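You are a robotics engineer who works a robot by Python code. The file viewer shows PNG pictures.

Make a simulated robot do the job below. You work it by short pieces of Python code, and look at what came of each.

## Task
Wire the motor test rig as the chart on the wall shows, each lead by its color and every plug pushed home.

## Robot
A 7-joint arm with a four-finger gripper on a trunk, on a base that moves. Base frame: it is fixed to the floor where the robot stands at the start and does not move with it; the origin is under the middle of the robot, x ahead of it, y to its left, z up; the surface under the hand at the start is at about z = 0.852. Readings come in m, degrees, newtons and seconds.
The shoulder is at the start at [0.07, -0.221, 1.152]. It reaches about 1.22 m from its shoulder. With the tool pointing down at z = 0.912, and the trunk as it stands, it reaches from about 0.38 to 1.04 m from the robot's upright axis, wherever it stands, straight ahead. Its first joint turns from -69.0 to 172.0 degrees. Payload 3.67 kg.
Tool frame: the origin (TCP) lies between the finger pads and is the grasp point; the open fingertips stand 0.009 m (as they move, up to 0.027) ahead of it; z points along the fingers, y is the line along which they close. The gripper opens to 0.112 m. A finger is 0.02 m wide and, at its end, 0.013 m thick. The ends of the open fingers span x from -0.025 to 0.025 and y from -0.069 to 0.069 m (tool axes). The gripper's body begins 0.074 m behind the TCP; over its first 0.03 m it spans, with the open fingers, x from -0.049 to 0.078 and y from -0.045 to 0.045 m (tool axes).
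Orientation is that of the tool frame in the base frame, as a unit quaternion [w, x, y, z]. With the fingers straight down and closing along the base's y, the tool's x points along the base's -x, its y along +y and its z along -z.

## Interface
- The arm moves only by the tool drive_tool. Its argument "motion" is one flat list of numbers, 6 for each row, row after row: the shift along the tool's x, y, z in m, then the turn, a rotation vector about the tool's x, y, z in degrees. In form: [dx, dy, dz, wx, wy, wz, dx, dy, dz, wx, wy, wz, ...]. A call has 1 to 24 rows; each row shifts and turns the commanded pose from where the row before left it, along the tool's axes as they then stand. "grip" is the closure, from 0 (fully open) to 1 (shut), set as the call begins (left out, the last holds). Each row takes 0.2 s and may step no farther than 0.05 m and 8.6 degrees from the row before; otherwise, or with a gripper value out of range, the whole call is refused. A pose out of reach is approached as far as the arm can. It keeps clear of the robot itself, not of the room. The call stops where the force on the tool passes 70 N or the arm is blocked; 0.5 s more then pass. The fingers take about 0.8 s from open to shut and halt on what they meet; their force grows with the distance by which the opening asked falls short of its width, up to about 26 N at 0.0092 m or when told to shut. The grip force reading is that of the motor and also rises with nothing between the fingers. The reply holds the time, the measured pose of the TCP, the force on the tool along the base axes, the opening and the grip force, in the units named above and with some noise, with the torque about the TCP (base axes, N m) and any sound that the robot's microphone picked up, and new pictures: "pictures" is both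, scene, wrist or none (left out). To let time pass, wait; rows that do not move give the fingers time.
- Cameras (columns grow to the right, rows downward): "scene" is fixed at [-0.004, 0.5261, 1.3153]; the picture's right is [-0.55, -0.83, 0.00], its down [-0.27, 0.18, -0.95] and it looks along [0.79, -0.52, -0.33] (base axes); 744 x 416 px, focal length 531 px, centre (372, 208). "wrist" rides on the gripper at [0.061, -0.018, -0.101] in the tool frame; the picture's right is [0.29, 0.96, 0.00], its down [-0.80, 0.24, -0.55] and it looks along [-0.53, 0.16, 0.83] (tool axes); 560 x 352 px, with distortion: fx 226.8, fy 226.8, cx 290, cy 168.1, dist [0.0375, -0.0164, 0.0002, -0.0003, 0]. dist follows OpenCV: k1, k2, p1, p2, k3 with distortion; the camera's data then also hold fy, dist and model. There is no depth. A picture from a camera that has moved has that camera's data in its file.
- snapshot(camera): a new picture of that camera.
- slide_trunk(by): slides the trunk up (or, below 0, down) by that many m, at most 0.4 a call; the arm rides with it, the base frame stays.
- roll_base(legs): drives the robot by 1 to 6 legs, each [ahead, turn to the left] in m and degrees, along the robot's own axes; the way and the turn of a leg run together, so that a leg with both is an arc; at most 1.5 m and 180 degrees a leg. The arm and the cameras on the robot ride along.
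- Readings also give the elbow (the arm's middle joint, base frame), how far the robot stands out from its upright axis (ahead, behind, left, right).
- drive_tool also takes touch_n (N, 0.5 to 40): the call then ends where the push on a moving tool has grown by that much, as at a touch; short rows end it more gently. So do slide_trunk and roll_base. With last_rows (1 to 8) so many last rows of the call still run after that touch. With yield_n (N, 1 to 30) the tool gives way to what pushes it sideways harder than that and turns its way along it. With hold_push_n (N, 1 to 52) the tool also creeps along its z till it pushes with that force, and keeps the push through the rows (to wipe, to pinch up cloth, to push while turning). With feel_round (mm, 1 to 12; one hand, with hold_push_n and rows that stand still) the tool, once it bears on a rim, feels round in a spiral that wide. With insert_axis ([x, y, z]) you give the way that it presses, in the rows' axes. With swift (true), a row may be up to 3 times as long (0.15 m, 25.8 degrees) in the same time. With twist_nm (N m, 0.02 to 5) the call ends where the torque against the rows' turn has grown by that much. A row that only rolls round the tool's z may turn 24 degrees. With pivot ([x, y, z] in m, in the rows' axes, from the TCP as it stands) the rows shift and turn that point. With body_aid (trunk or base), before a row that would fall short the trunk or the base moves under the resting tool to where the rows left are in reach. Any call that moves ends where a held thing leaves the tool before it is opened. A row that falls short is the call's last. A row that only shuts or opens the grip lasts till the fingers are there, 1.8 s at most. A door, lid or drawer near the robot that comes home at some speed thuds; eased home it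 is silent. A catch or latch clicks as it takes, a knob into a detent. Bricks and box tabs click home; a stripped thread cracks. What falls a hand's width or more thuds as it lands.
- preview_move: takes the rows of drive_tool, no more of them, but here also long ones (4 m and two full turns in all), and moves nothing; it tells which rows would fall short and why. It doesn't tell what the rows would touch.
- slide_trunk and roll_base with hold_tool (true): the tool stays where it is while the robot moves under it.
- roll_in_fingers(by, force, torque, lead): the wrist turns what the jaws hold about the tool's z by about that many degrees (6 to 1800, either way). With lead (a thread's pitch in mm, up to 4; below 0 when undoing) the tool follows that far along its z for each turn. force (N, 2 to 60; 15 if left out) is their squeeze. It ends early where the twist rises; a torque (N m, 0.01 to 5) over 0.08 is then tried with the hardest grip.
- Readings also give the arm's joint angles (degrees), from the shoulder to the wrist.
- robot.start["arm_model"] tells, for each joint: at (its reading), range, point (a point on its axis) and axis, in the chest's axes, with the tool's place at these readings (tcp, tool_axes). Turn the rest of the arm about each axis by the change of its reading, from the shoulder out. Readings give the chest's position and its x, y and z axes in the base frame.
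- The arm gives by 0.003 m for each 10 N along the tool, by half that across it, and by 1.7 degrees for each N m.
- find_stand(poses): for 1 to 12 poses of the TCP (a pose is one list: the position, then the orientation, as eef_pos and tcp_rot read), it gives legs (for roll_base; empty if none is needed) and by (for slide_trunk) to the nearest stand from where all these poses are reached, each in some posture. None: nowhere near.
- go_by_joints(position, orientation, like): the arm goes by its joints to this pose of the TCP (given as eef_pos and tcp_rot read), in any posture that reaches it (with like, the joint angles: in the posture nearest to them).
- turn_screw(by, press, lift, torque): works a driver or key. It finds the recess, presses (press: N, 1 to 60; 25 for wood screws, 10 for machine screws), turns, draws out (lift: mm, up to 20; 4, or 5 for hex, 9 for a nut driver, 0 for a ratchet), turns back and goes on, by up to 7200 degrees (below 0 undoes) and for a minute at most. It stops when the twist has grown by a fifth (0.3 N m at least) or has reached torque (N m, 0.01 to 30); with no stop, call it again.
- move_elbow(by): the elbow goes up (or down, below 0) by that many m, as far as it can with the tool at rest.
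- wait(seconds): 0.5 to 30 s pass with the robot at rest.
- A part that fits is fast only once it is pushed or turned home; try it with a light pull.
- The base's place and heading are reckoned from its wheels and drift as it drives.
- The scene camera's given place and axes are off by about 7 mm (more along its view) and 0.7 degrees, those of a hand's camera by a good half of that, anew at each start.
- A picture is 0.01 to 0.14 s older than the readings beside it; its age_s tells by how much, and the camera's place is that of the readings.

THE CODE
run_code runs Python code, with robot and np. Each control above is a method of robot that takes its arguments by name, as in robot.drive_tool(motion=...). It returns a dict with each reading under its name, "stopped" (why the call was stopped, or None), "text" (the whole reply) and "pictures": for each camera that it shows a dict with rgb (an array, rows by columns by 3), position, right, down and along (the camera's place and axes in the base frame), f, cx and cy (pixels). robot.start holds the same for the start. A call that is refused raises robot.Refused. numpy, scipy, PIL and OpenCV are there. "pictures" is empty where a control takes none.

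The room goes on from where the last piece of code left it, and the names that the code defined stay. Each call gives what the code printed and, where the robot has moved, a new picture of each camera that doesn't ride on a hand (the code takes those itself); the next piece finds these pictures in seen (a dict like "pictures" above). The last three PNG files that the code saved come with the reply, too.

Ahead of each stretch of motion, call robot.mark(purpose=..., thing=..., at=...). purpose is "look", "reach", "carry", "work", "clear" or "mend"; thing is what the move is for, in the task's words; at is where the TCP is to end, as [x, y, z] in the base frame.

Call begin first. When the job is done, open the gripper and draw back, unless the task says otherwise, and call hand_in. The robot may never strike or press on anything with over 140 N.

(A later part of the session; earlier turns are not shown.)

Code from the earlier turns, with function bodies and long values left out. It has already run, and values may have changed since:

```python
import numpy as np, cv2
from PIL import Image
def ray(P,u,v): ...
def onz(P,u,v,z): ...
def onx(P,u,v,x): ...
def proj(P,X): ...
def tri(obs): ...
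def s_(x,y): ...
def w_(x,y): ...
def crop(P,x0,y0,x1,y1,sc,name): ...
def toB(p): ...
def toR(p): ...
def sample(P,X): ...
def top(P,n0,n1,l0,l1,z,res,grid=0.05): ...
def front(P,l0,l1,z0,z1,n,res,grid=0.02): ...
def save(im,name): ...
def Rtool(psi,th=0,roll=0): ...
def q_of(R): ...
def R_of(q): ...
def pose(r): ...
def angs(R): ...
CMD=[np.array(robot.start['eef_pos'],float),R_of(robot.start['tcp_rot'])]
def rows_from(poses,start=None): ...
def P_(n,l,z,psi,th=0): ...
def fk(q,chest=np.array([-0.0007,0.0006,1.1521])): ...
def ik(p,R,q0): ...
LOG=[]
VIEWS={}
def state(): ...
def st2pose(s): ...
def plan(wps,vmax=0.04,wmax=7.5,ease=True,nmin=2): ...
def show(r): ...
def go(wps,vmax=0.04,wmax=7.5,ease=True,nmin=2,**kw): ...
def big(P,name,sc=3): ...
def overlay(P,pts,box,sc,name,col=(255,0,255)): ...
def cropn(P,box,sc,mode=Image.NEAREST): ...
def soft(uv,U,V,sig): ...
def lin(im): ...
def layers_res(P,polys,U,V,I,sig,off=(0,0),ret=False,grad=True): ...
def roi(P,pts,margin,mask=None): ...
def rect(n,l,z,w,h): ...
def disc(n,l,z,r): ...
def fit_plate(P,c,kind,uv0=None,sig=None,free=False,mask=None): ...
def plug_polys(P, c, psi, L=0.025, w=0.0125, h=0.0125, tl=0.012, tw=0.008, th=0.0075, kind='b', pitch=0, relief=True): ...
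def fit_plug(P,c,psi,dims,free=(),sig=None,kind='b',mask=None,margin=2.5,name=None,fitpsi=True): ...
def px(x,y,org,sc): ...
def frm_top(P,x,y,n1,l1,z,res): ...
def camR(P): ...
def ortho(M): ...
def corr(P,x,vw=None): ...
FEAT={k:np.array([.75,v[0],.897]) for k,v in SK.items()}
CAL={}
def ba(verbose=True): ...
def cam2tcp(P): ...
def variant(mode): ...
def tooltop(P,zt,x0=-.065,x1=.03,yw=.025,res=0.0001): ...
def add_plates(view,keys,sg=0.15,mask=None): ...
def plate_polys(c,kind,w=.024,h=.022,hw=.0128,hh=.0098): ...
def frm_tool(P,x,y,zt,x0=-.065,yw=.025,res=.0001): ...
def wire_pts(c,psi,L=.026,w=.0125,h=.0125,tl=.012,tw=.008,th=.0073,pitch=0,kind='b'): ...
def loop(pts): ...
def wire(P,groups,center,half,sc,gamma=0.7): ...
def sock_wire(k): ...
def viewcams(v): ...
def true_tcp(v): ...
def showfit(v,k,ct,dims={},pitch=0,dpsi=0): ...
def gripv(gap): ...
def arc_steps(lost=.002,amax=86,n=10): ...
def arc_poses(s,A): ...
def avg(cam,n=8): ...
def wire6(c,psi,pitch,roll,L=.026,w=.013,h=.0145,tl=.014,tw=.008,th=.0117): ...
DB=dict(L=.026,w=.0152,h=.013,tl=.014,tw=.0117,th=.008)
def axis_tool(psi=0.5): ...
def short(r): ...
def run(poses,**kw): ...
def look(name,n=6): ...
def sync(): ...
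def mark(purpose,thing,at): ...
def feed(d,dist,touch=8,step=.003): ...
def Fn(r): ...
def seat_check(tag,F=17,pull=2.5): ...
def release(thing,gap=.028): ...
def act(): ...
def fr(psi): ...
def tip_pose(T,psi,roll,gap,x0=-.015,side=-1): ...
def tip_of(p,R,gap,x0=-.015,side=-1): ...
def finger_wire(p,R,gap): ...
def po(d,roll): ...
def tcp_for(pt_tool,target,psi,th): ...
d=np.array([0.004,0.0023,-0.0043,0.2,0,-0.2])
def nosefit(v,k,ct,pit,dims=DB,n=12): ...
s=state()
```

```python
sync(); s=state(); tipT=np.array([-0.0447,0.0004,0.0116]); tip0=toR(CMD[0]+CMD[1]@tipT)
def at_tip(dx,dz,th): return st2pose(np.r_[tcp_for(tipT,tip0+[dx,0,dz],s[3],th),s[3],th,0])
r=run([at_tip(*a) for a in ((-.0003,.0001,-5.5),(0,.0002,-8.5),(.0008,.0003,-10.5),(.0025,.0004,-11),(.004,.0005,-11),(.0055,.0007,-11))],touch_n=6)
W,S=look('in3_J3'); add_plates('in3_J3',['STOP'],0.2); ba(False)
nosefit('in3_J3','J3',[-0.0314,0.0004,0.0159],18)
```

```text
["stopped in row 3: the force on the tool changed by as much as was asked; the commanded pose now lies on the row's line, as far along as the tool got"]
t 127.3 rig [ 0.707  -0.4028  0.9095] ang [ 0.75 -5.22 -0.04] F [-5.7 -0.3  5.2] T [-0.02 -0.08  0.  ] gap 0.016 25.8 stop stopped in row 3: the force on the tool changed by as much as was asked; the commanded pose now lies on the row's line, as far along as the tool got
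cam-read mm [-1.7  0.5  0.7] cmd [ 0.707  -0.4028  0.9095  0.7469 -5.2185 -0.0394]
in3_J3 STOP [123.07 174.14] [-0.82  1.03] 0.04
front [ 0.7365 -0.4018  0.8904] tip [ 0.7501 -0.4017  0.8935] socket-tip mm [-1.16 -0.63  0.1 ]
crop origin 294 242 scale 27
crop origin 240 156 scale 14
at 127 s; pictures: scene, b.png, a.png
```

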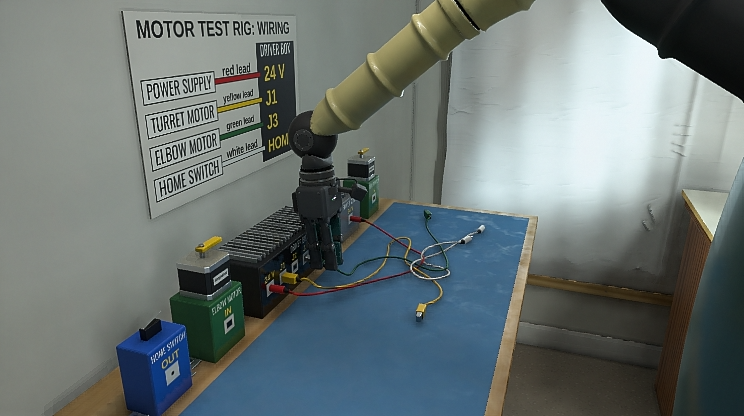

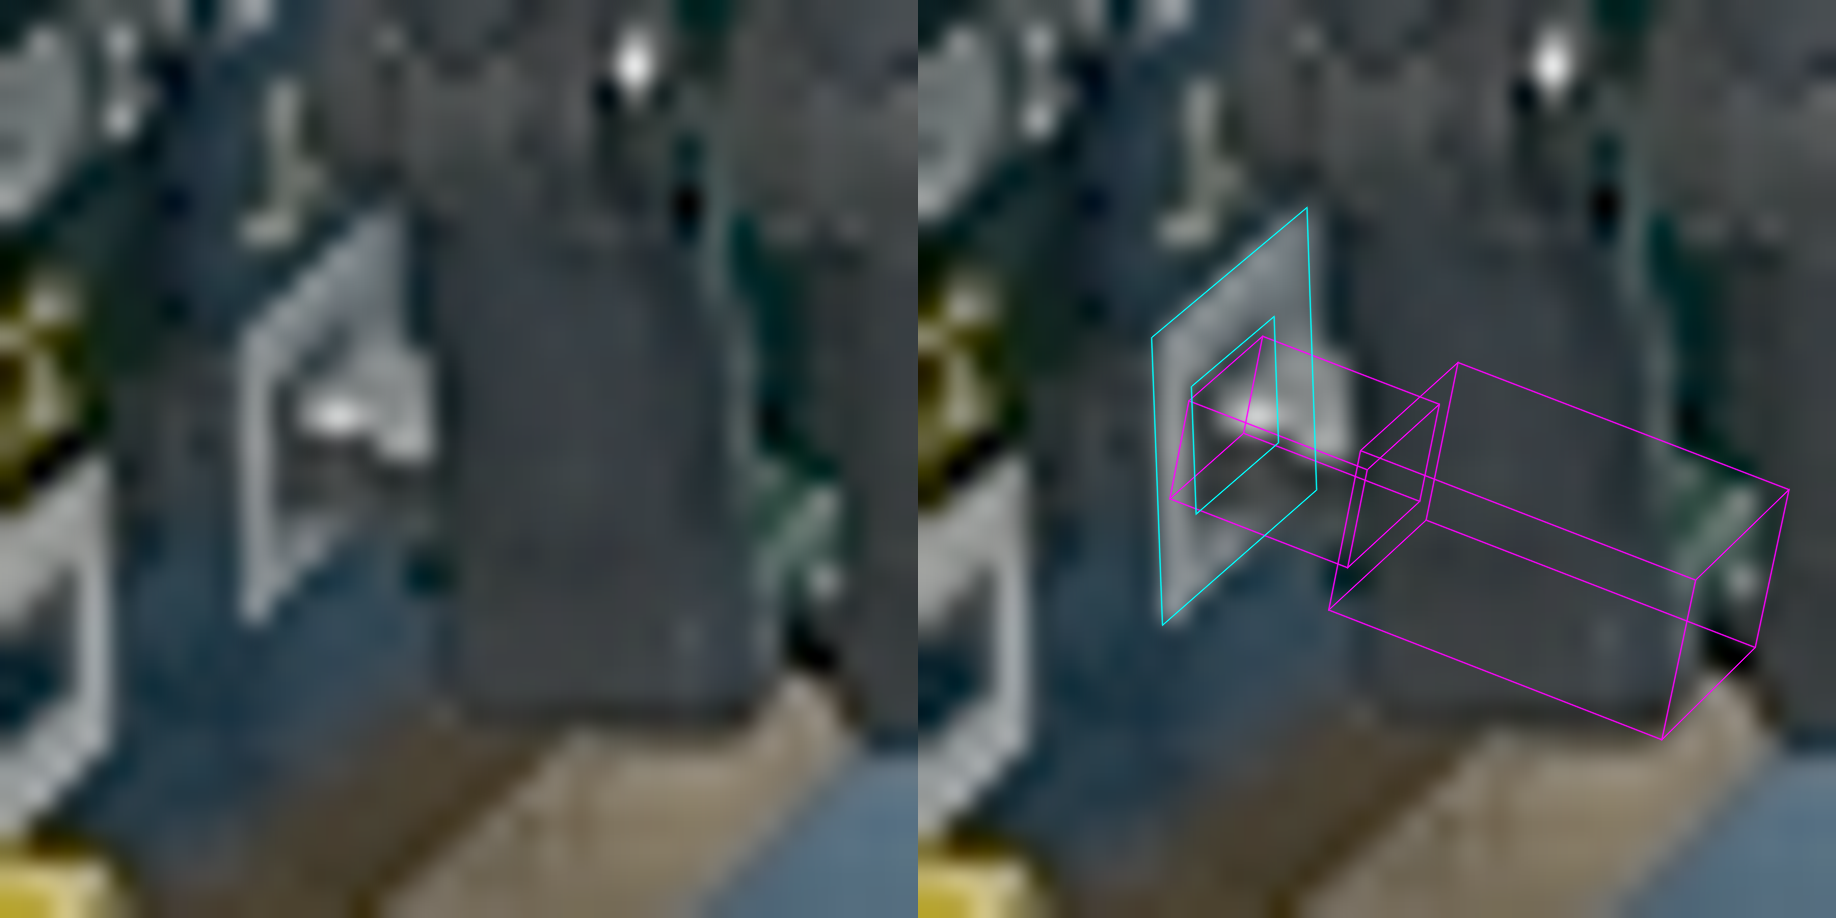

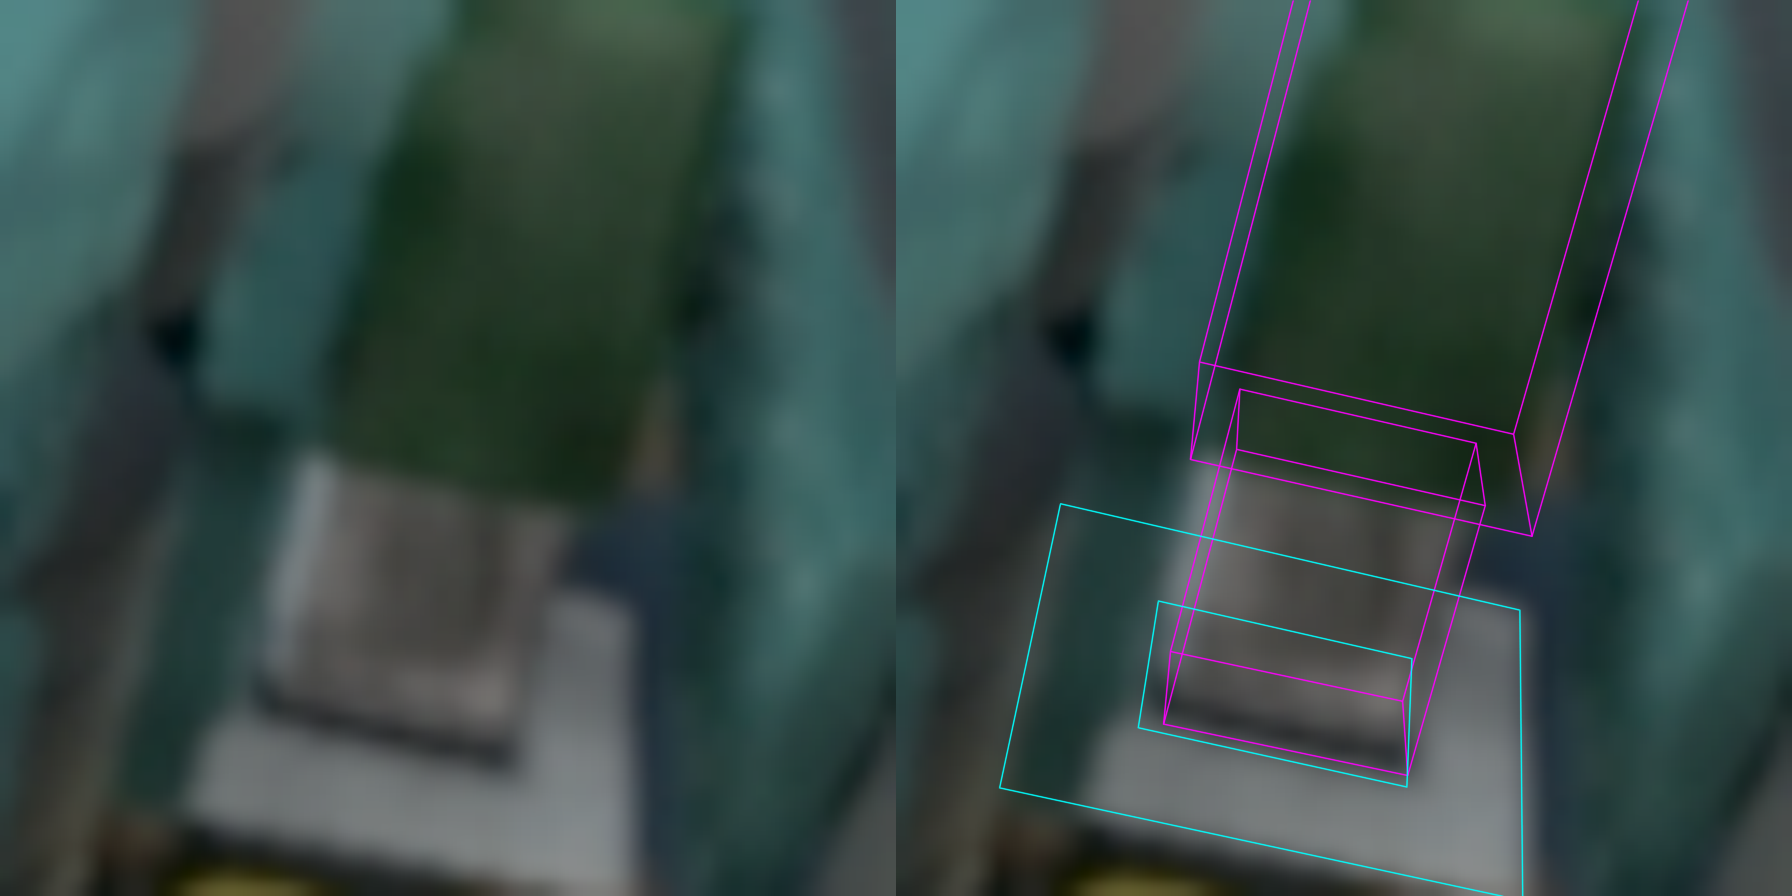

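```python
sync(); s=state(); tip0=toR(CMD[0]+CMD[1]@tipT)
r=run([at_tip(*a) for a in ((-.0015,.0018,-7.5),(-.0015,.0021,-10),(-.001,.0022,-11),(.0005,.0023,-11))])
W,S=look('in4_J3'); 
nosefit('in4_J3','J3',[-0.0314,0.0004,0.0159],18)
```

```text
[]
t 128.4 rig [ 0.708  -0.4025  0.9167] ang [  0.63 -10.88   0.06] F [-1.2 -1.  -1.3] T [-0.07  0.05 -0.05] gap 0.016 25.6 stop None
cam-read mm [0.1 0.3 0.7] cmd [  0.7093  -0.4028   0.9161   0.7469 -11.      -0.    ]
front [ 0.7358 -0.4018  0.8952] tip [ 0.7497 -0.4016  0.8969] socket-tip mm [-0.73 -0.69 -3.27]
crop origin 294 240 scale 27
crop origin 240 156 scale 14
at 128 s; pictures: scene, b.png, a.png
```

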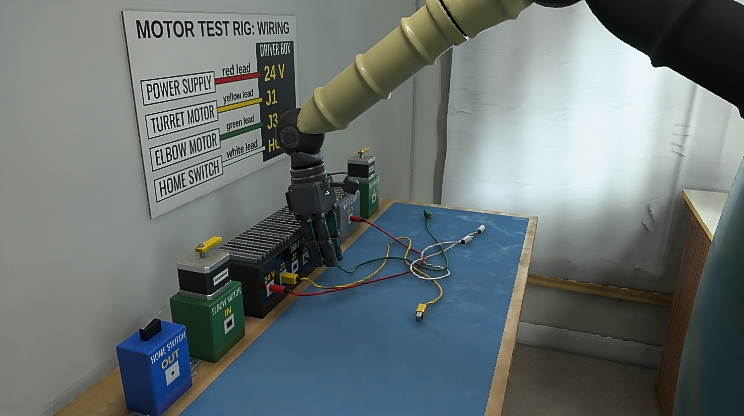

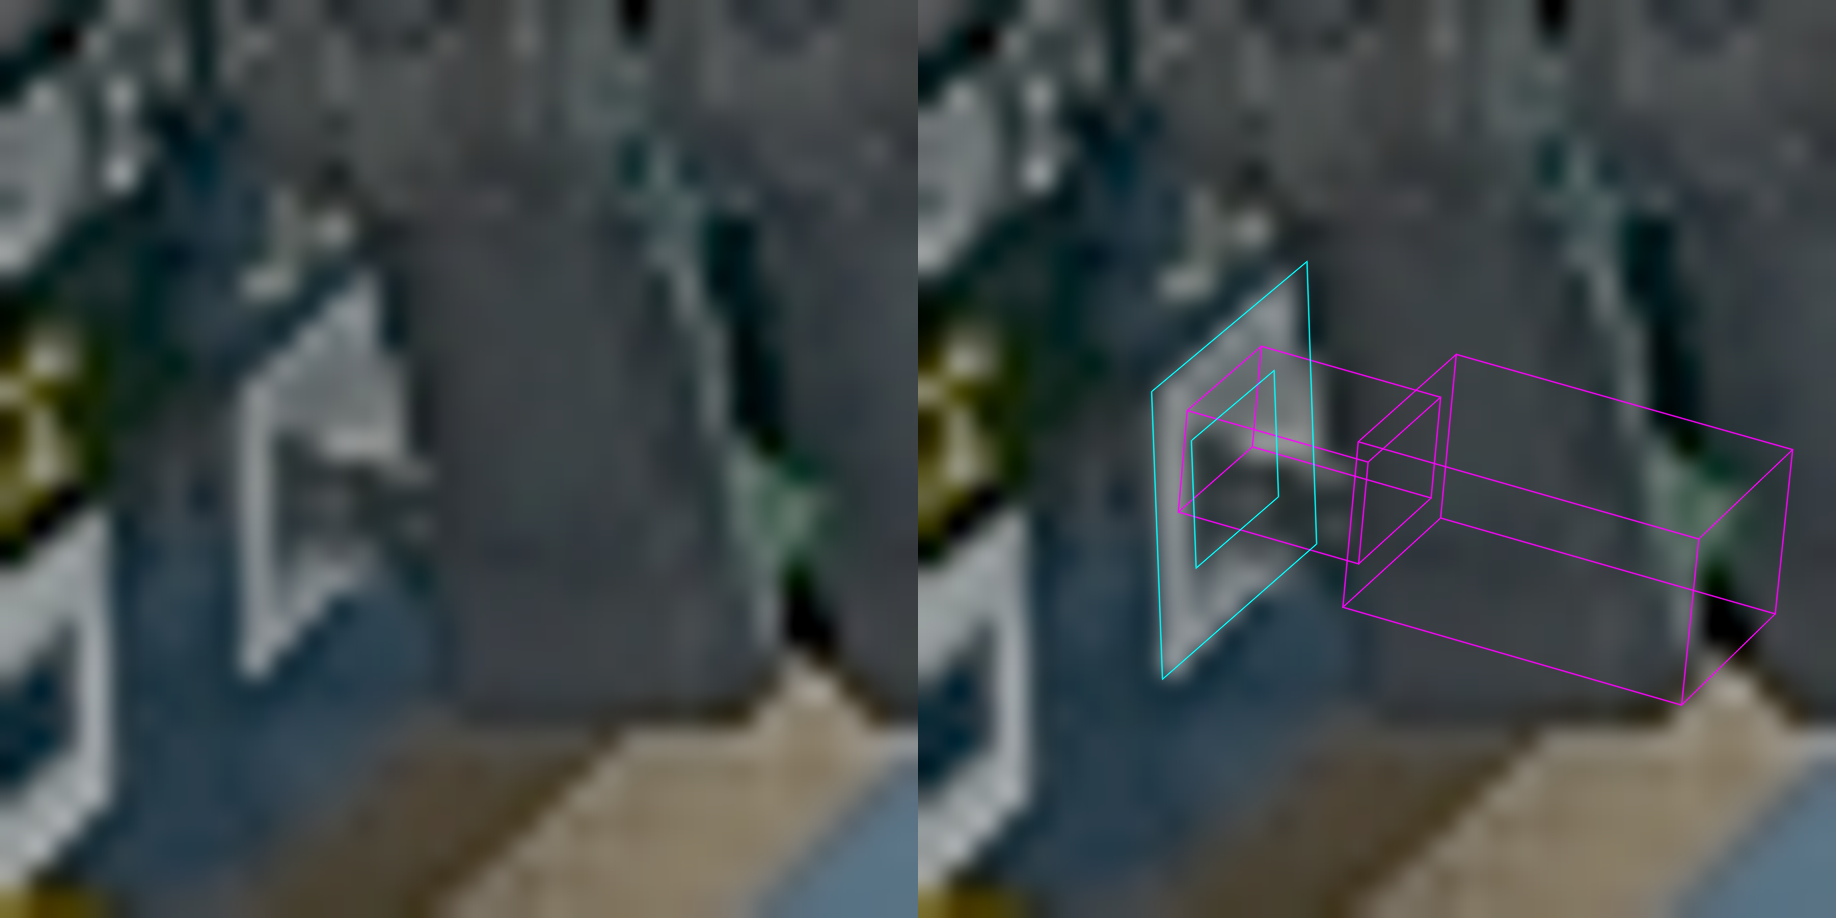

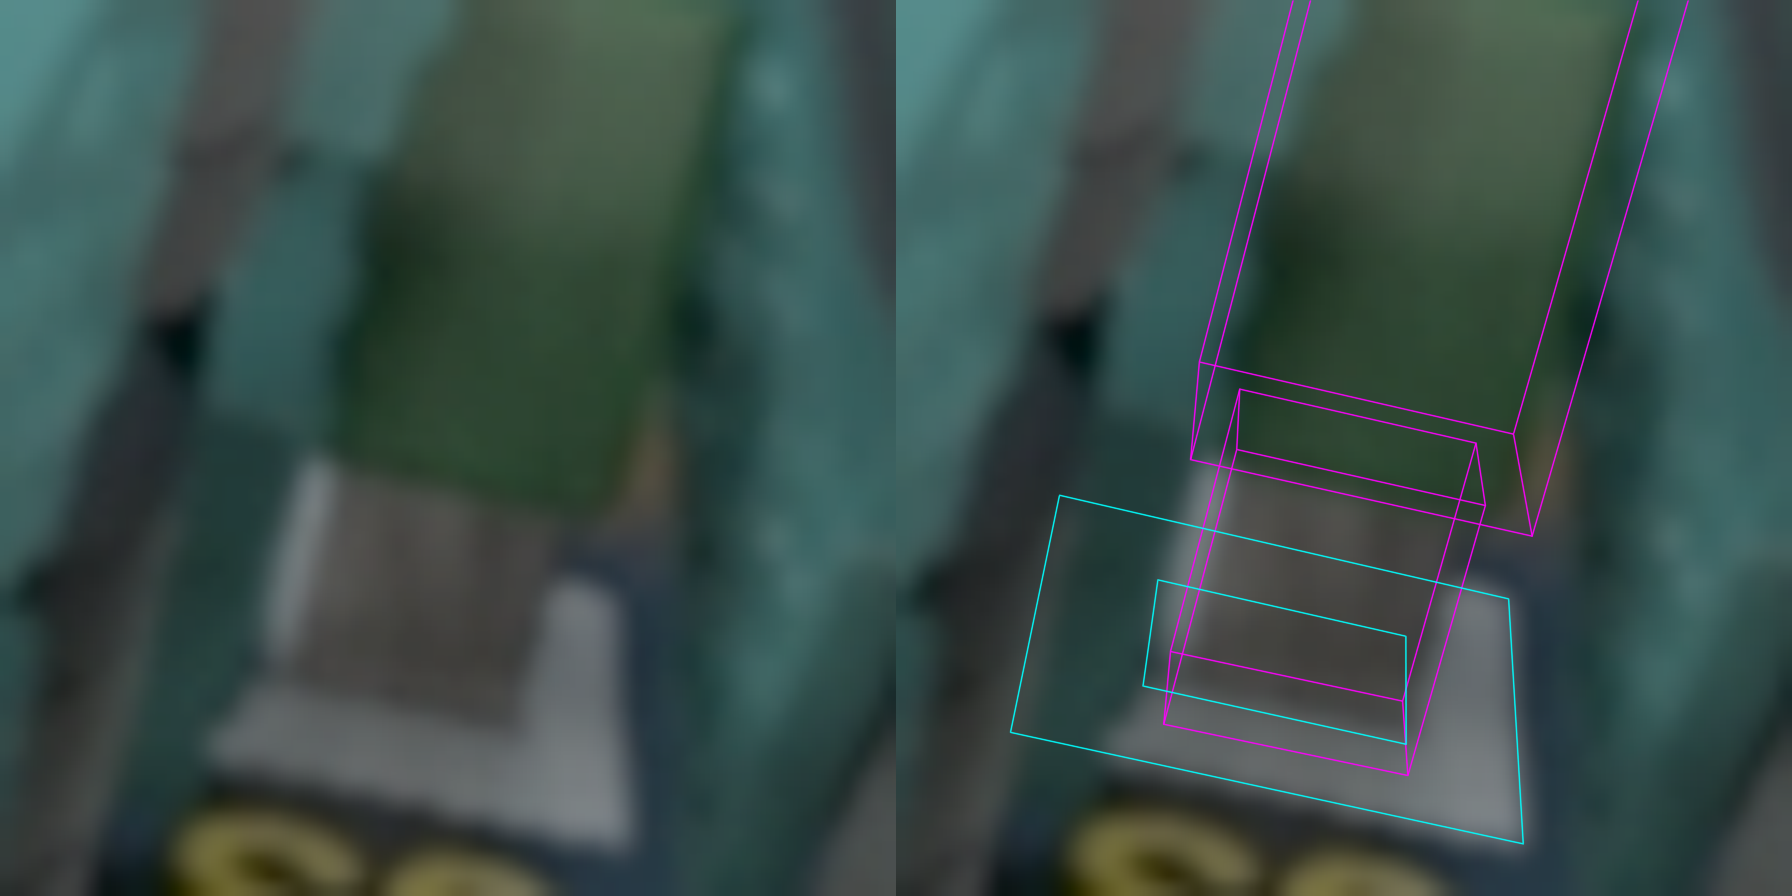

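```python
s=state()
r=run([st2pose(s+[x,-.0004,z,0,0,0]) for x,z in ((.0005,-.0014),(.002,-.0017),(.0035,-.0016),(.005,-.0014),(.006,-.0013))],touch_n=7)
W,S=look('in5_J3'); 
nosefit('in5_J3','J3',[-0.0314,0.0004,0.0166],18)
```

```text
["stopped in row 3: the force on the tool changed by as much as was asked; the commanded pose now lies on the row's line, as far along as the tool got"]
t 129.5 rig [ 0.7096 -0.4021  0.9149] ang [  0.77 -10.75   0.14] F [ 0.7 -0.4  0.5] T [-0.03 -0.05  0.02] gap 0.016 25.5 stop stopped in row 3: the force on the tool changed by as much as was asked; the commanded pose now lies on the row's line, as far along as the tool got
cam-read mm [-1.9  0.5 -1.1] cmd [  0.7096  -0.4021   0.9149   0.7711 -10.7456   0.1435]
front [ 0.7374 -0.4013  0.8927] tip [ 0.7513 -0.4011  0.8945] socket-tip mm [-2.3  -1.2  -0.88]
crop origin 293 241 scale 27
crop origin 240 156 scale 14
at 130 s; pictures: scene, b.png, a.png
```

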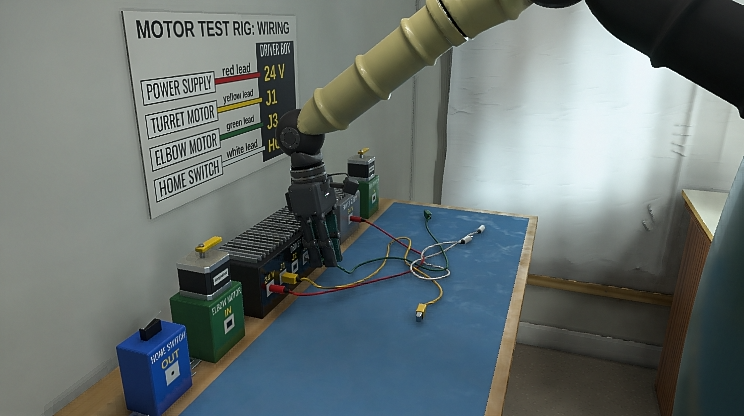

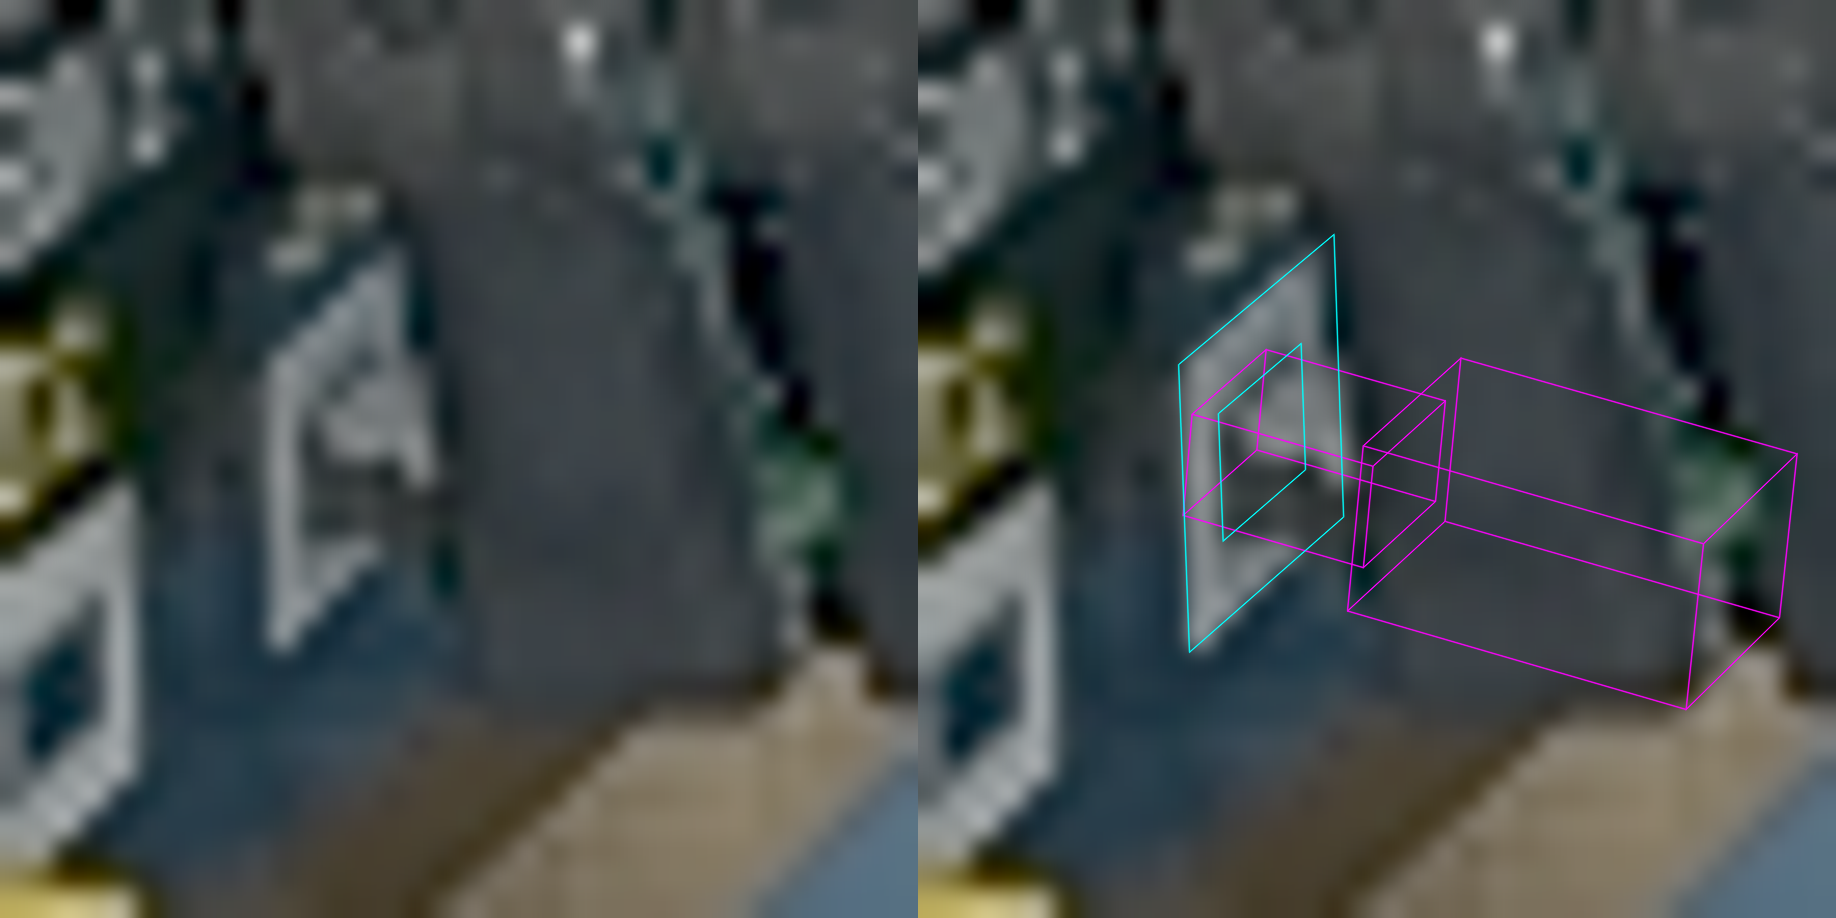

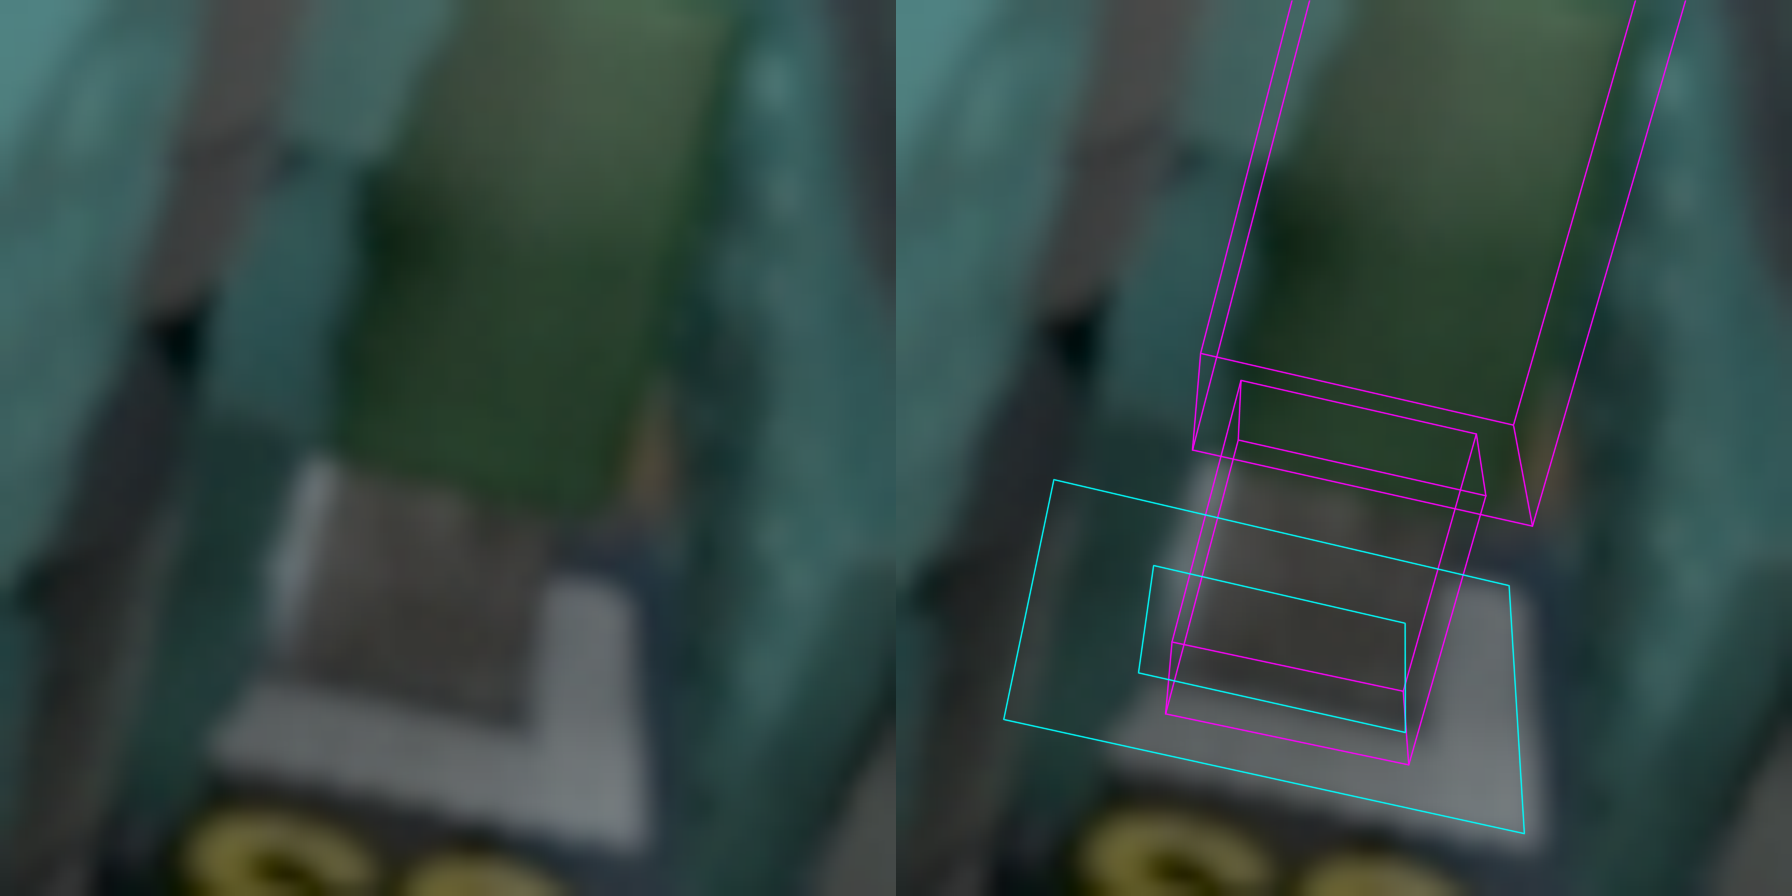

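```python
for i,r in enumerate(LOG):
    p,R=pose(r); q=toR(p)
    if q[0]>0.69 and abs(q[1]+0.315)<0.01: print(i,round(r['time_s'],1),q.round(4),np.round(angs(R),1),toR(r['ft_force']).round(1),r['finger_gap'],str(r['stopped'])[:30],[l for l in r['text'].split('\n') if 'heard' in l])
Sx=avg('scene',12); save(cropn(Sx,(270,190,360,280),14,Image.BICUBIC),'a.png'); big(W,'w.png')
```

```text
4 12.8 [ 0.6959 -0.314   0.9174] [ 0.3  0.1 -0.1] [-0.5 -0.7 -0.2] 0.0133 None []
5 14.3 [ 0.7034 -0.3146  0.9152] [ 0.6 -0.3 -0.1] [-3.2 -1.5 -0.3] 0.0133 stopped in row 5: the force on []
6 31.2 [ 0.7045 -0.3143  0.915 ] [ 0.2  0.1 -0.9] [-7.5 -1.7  0.6] 0.0133 None []
28 63.2 [ 0.6982 -0.3157  0.9162] [ 0.7  0.1 -0.1] [-0.1 -0.  -0.5] 0.0161 None []
29 65.2 [ 0.7093 -0.3138  0.9148] [0.2 2.9 0.1] [ 0.7 -2.6 -0.9] 0.0161 stopped in row 8: the force on []
30 66.5 [ 0.7148 -0.3137  0.9167] [0.3 2.4 0. ] [-13.6  -2.5   2.1] 0.0161 None ['heard: snap']
31 67.3 [ 0.7149 -0.3136  0.9167] [ 0.5  2.3 -0. ] [-20.   -3.    5.5] 0.0161 None []
32 68.4 [ 0.7146 -0.3136  0.9163] [ 0.3  3.  -0. ] [-4.  -2.7  2.6] 0.0161 None []
33 69.1 [ 0.713  -0.3144  0.9164] [0.4 3.2 0.1] [ 1.4 -1.2  3.3] 0.0161 None []
34 70.4 [ 0.705  -0.3149  0.9381] [ 0.3  2.4 -0.2] [ 0.2 -0.   0.6] 0.0281 None []
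at 130 s; pictures: a.png, w.png
```

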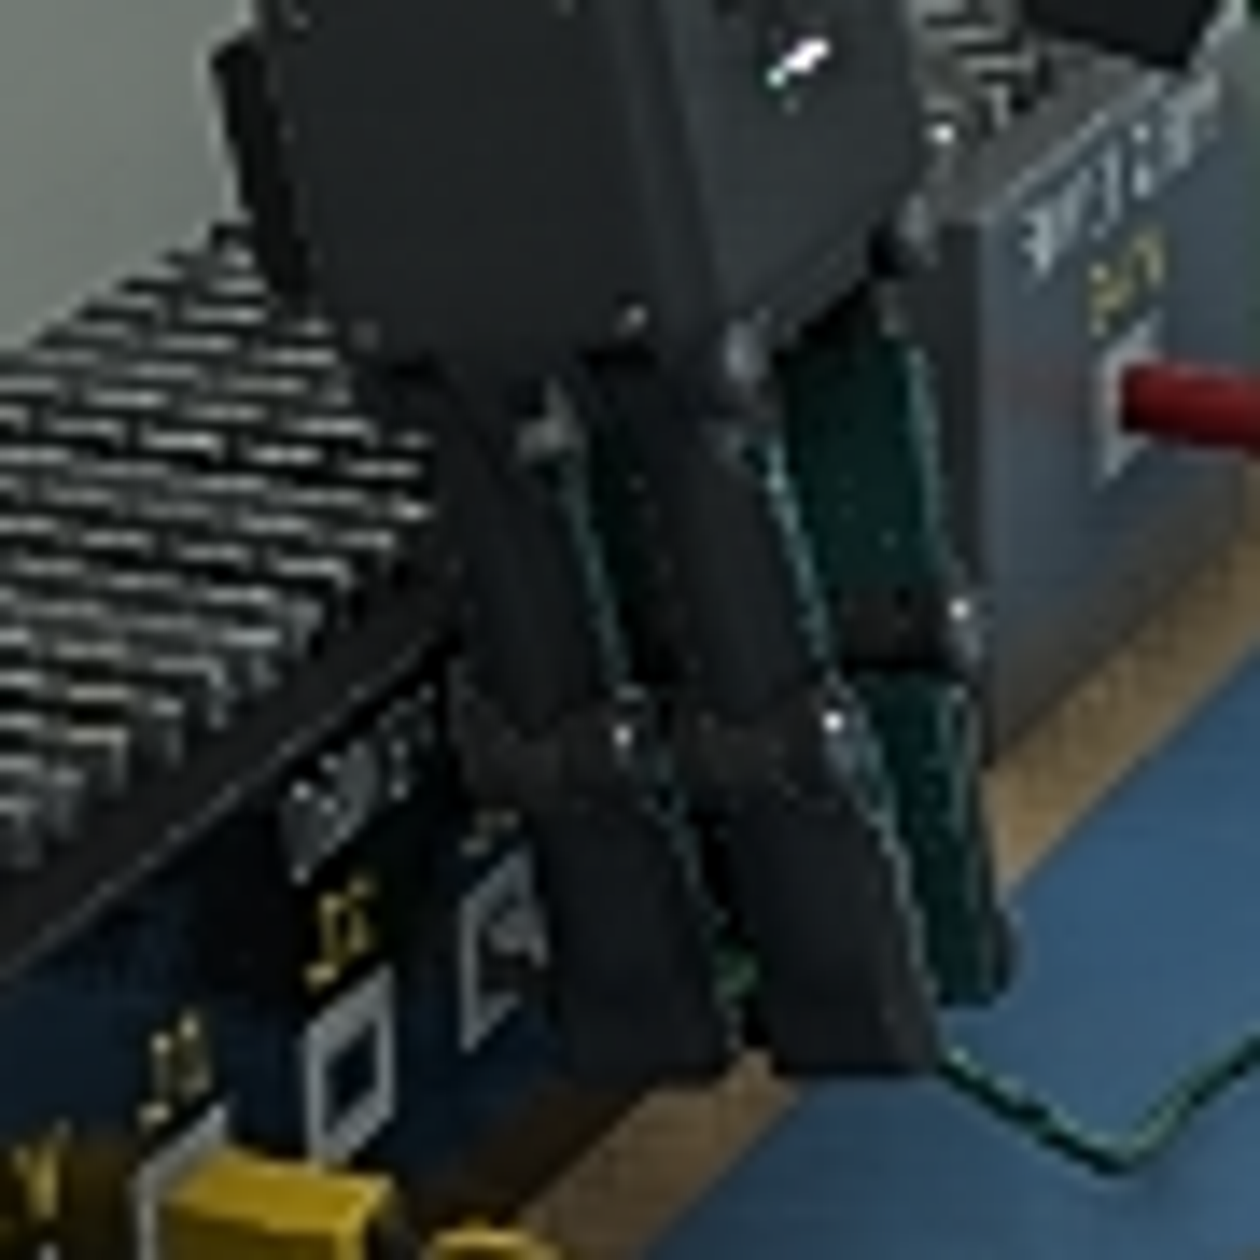

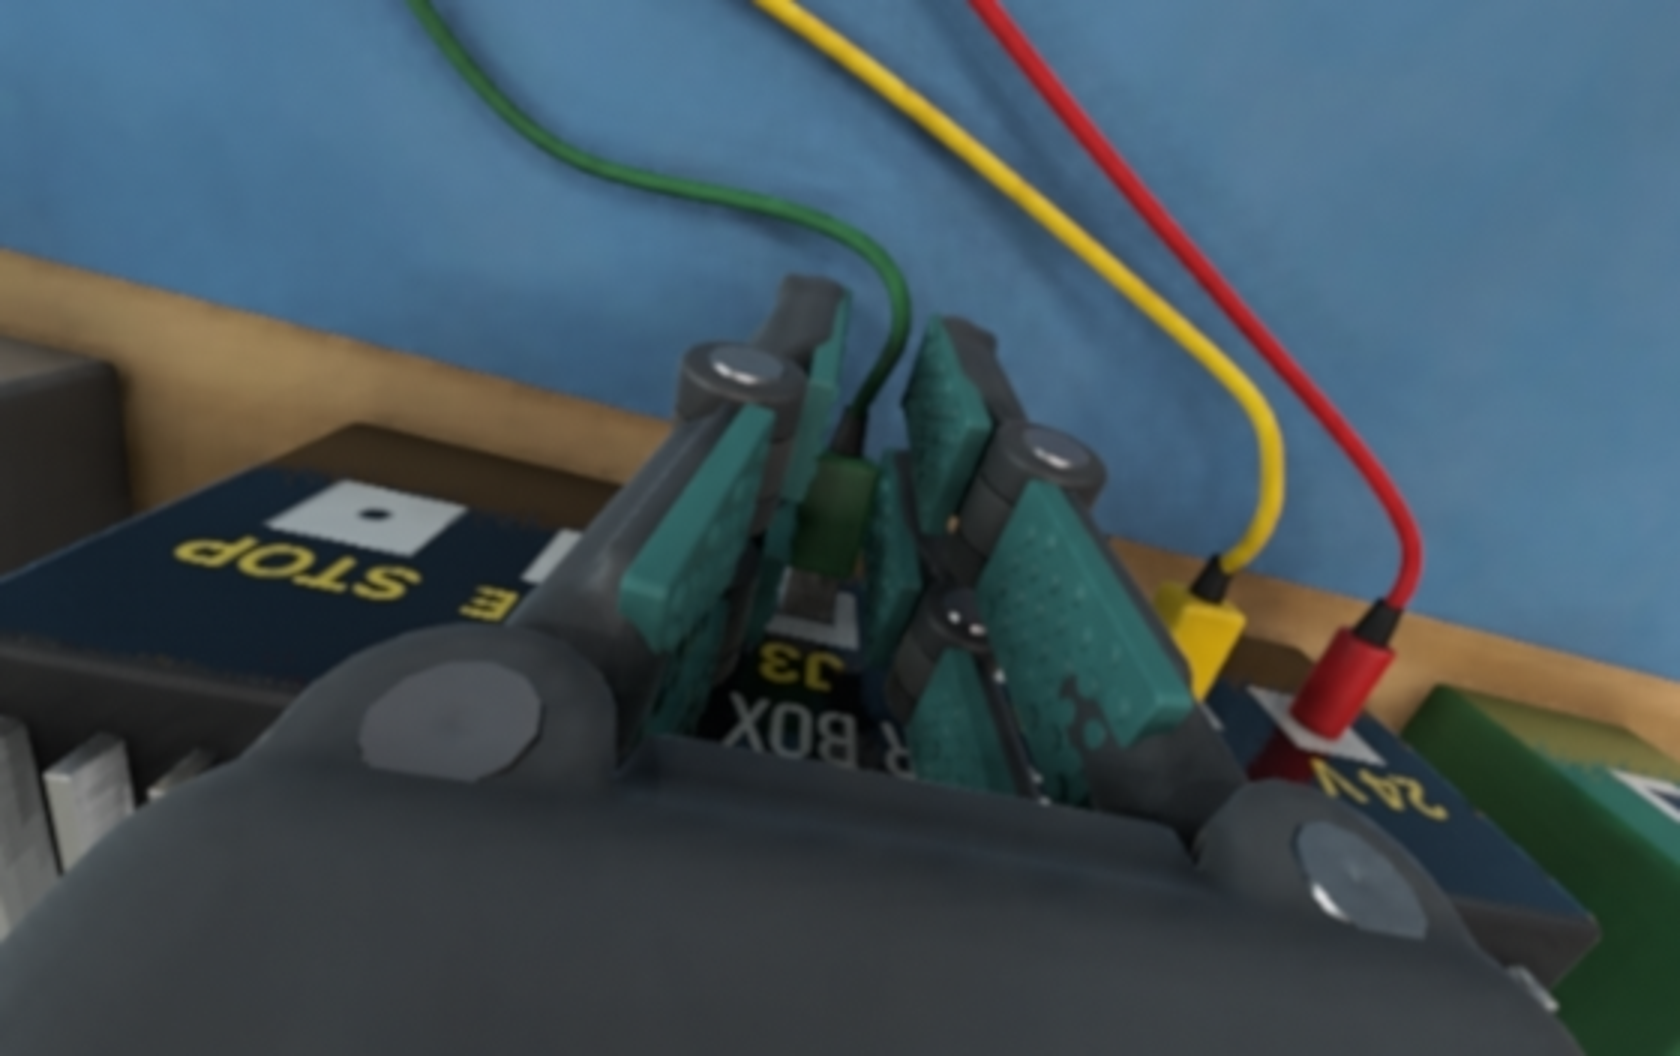

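```python
Wc,Sc=viewcams('after24')
E=[]
for z,n in ((0.945,0.7485),(0.96,0.76),(0.97,0.76)):
    E.append(([(toB([n,-0.25,z]),toB([n,-0.40,z])),(toB([n,-0.40,z]),toB([n,-0.51,z]))],{0.945:(255,0,0),0.96:(0,255,0),0.97:(255,255,0)}[z]))
S1=corr(VIEWS['pre_g1'][1],CAL['xs'])
save(wire(S1,E,[0.76,-0.36,0.94],60,7),'a.png')
im=np.array(Image.fromarray(Wc['rgb']).resize((1680,1056),Image.BICUBIC))
for e,col in E:
    for a,b in e:
        q=(proj(Wc,np.linspace(a,b,20))+.5)*3; cv2.polylines(im,[q.astype(np.int32)],False,col,1,cv2.LINE_AA)
save(im,'b.png')
```

```text
crop origin 228 181 scale 7
at 130 s; pictures: a.png, b.png
```

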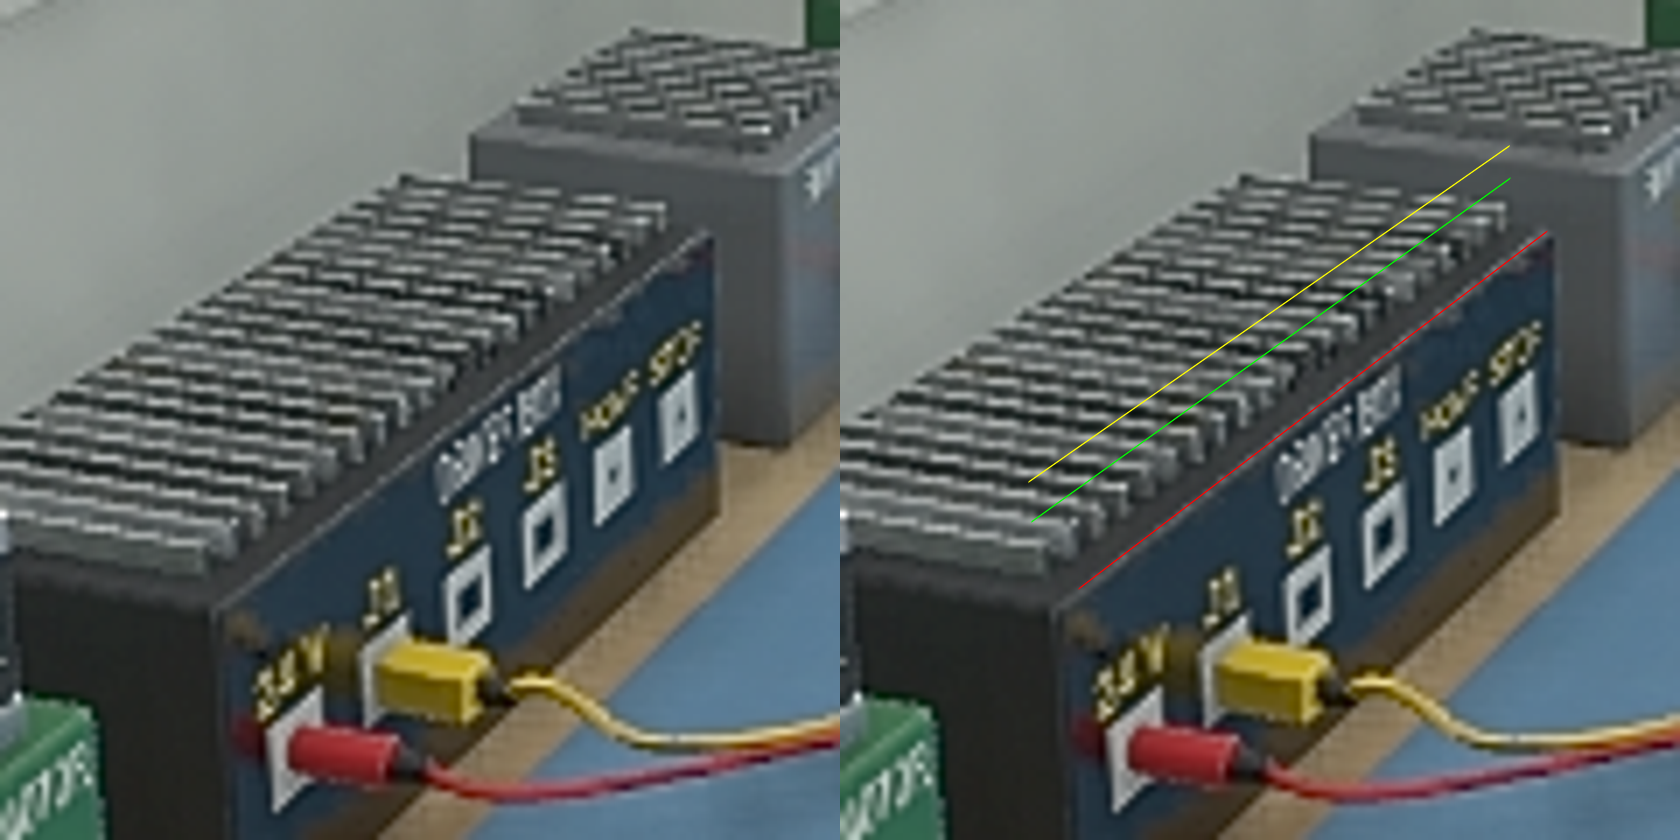

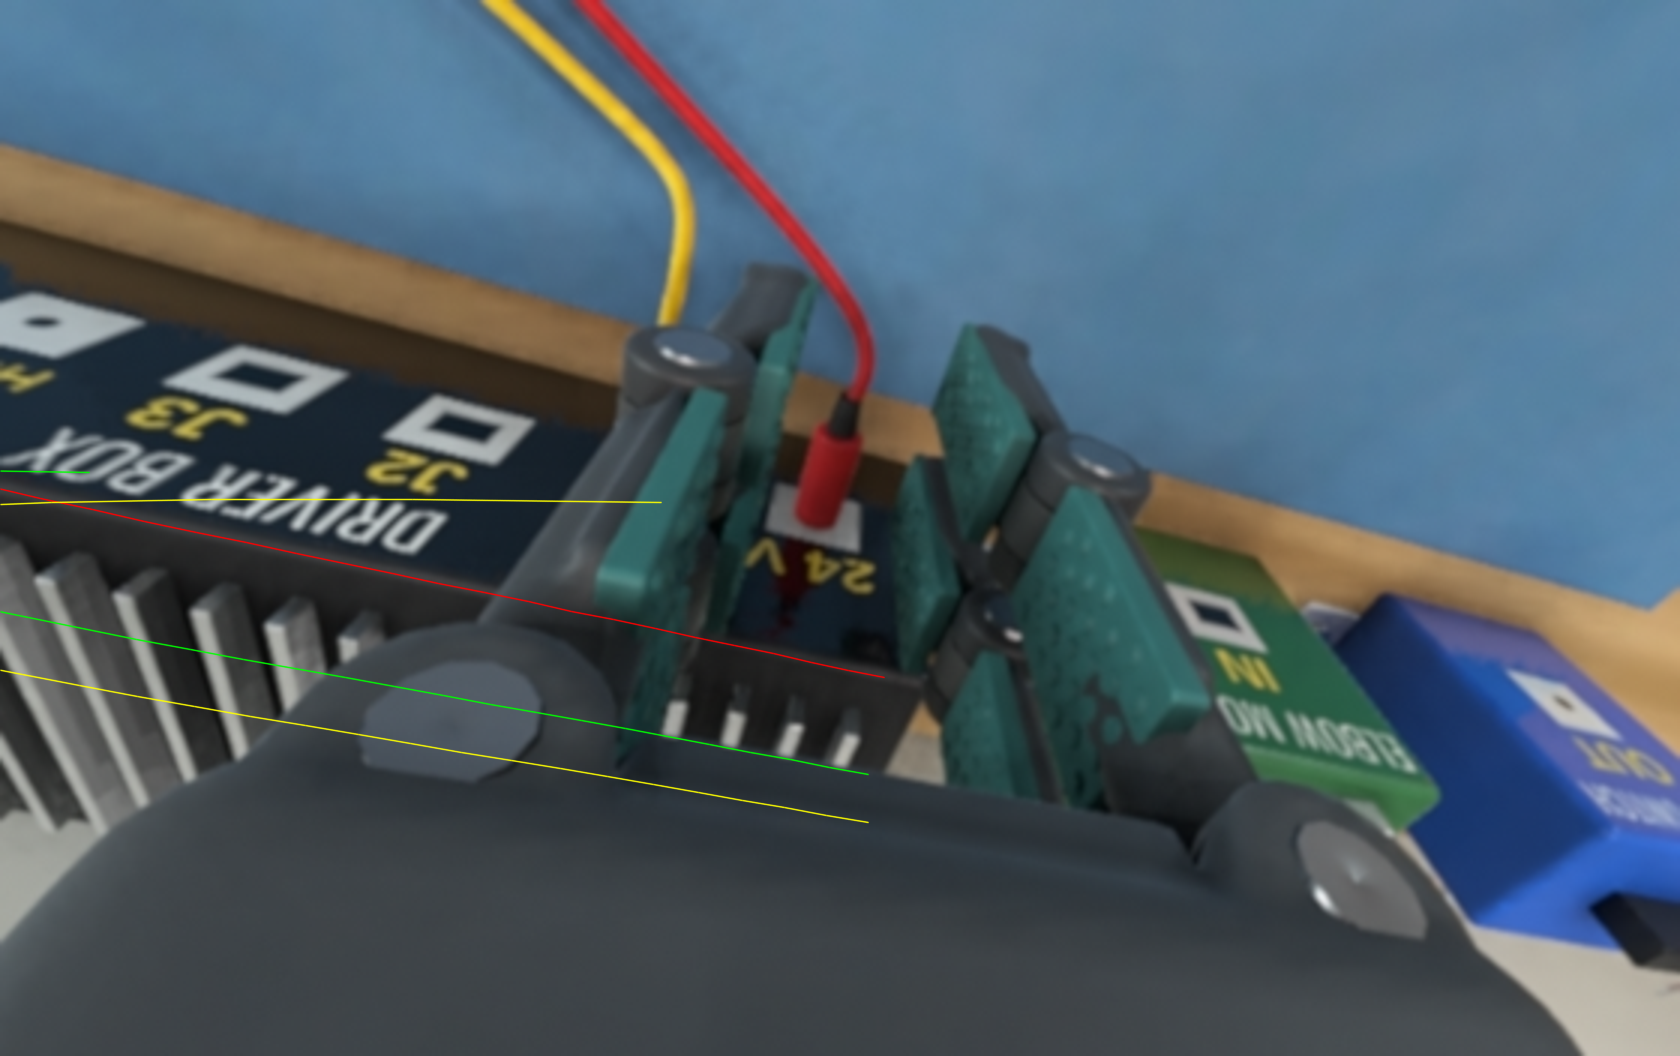

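```python
r=run([tuple(CMD)]*4,hold_push_n=6,insert_axis=axis_tool())
W,S=look('in6_J3'); add_plates('in6_J3',['STOP'],0.2); ba(False)
nosefit('in6_J3','J3',[-0.0314,0.0004,0.0163],18)
```

```text
['mean force: [-3.06, -1.35, 1.02]']
t 130.5 rig [ 0.7094 -0.4028  0.9138] ang [  0.77 -10.85   0.18] F [-4.7  1.2  0.7] T [0.03 0.04 0.05] gap 0.016 25.8 stop None
cam-read mm [ 0.3 -0.5  0.2] cmd [  0.7094  -0.4028   0.9138   0.7674 -10.8537   0.1803]
in6_J3 STOP [124.77 170.15] [ 1.03 -2.13] 0.03
front [ 0.738  -0.4021  0.8924] tip [ 0.7519 -0.4019  0.8941] socket-tip mm [-3.08 -0.4  -0.26]
crop origin 293 241 scale 27
crop origin 240 156 scale 14
at 131 s; pictures: scene, b.png, a.png
```

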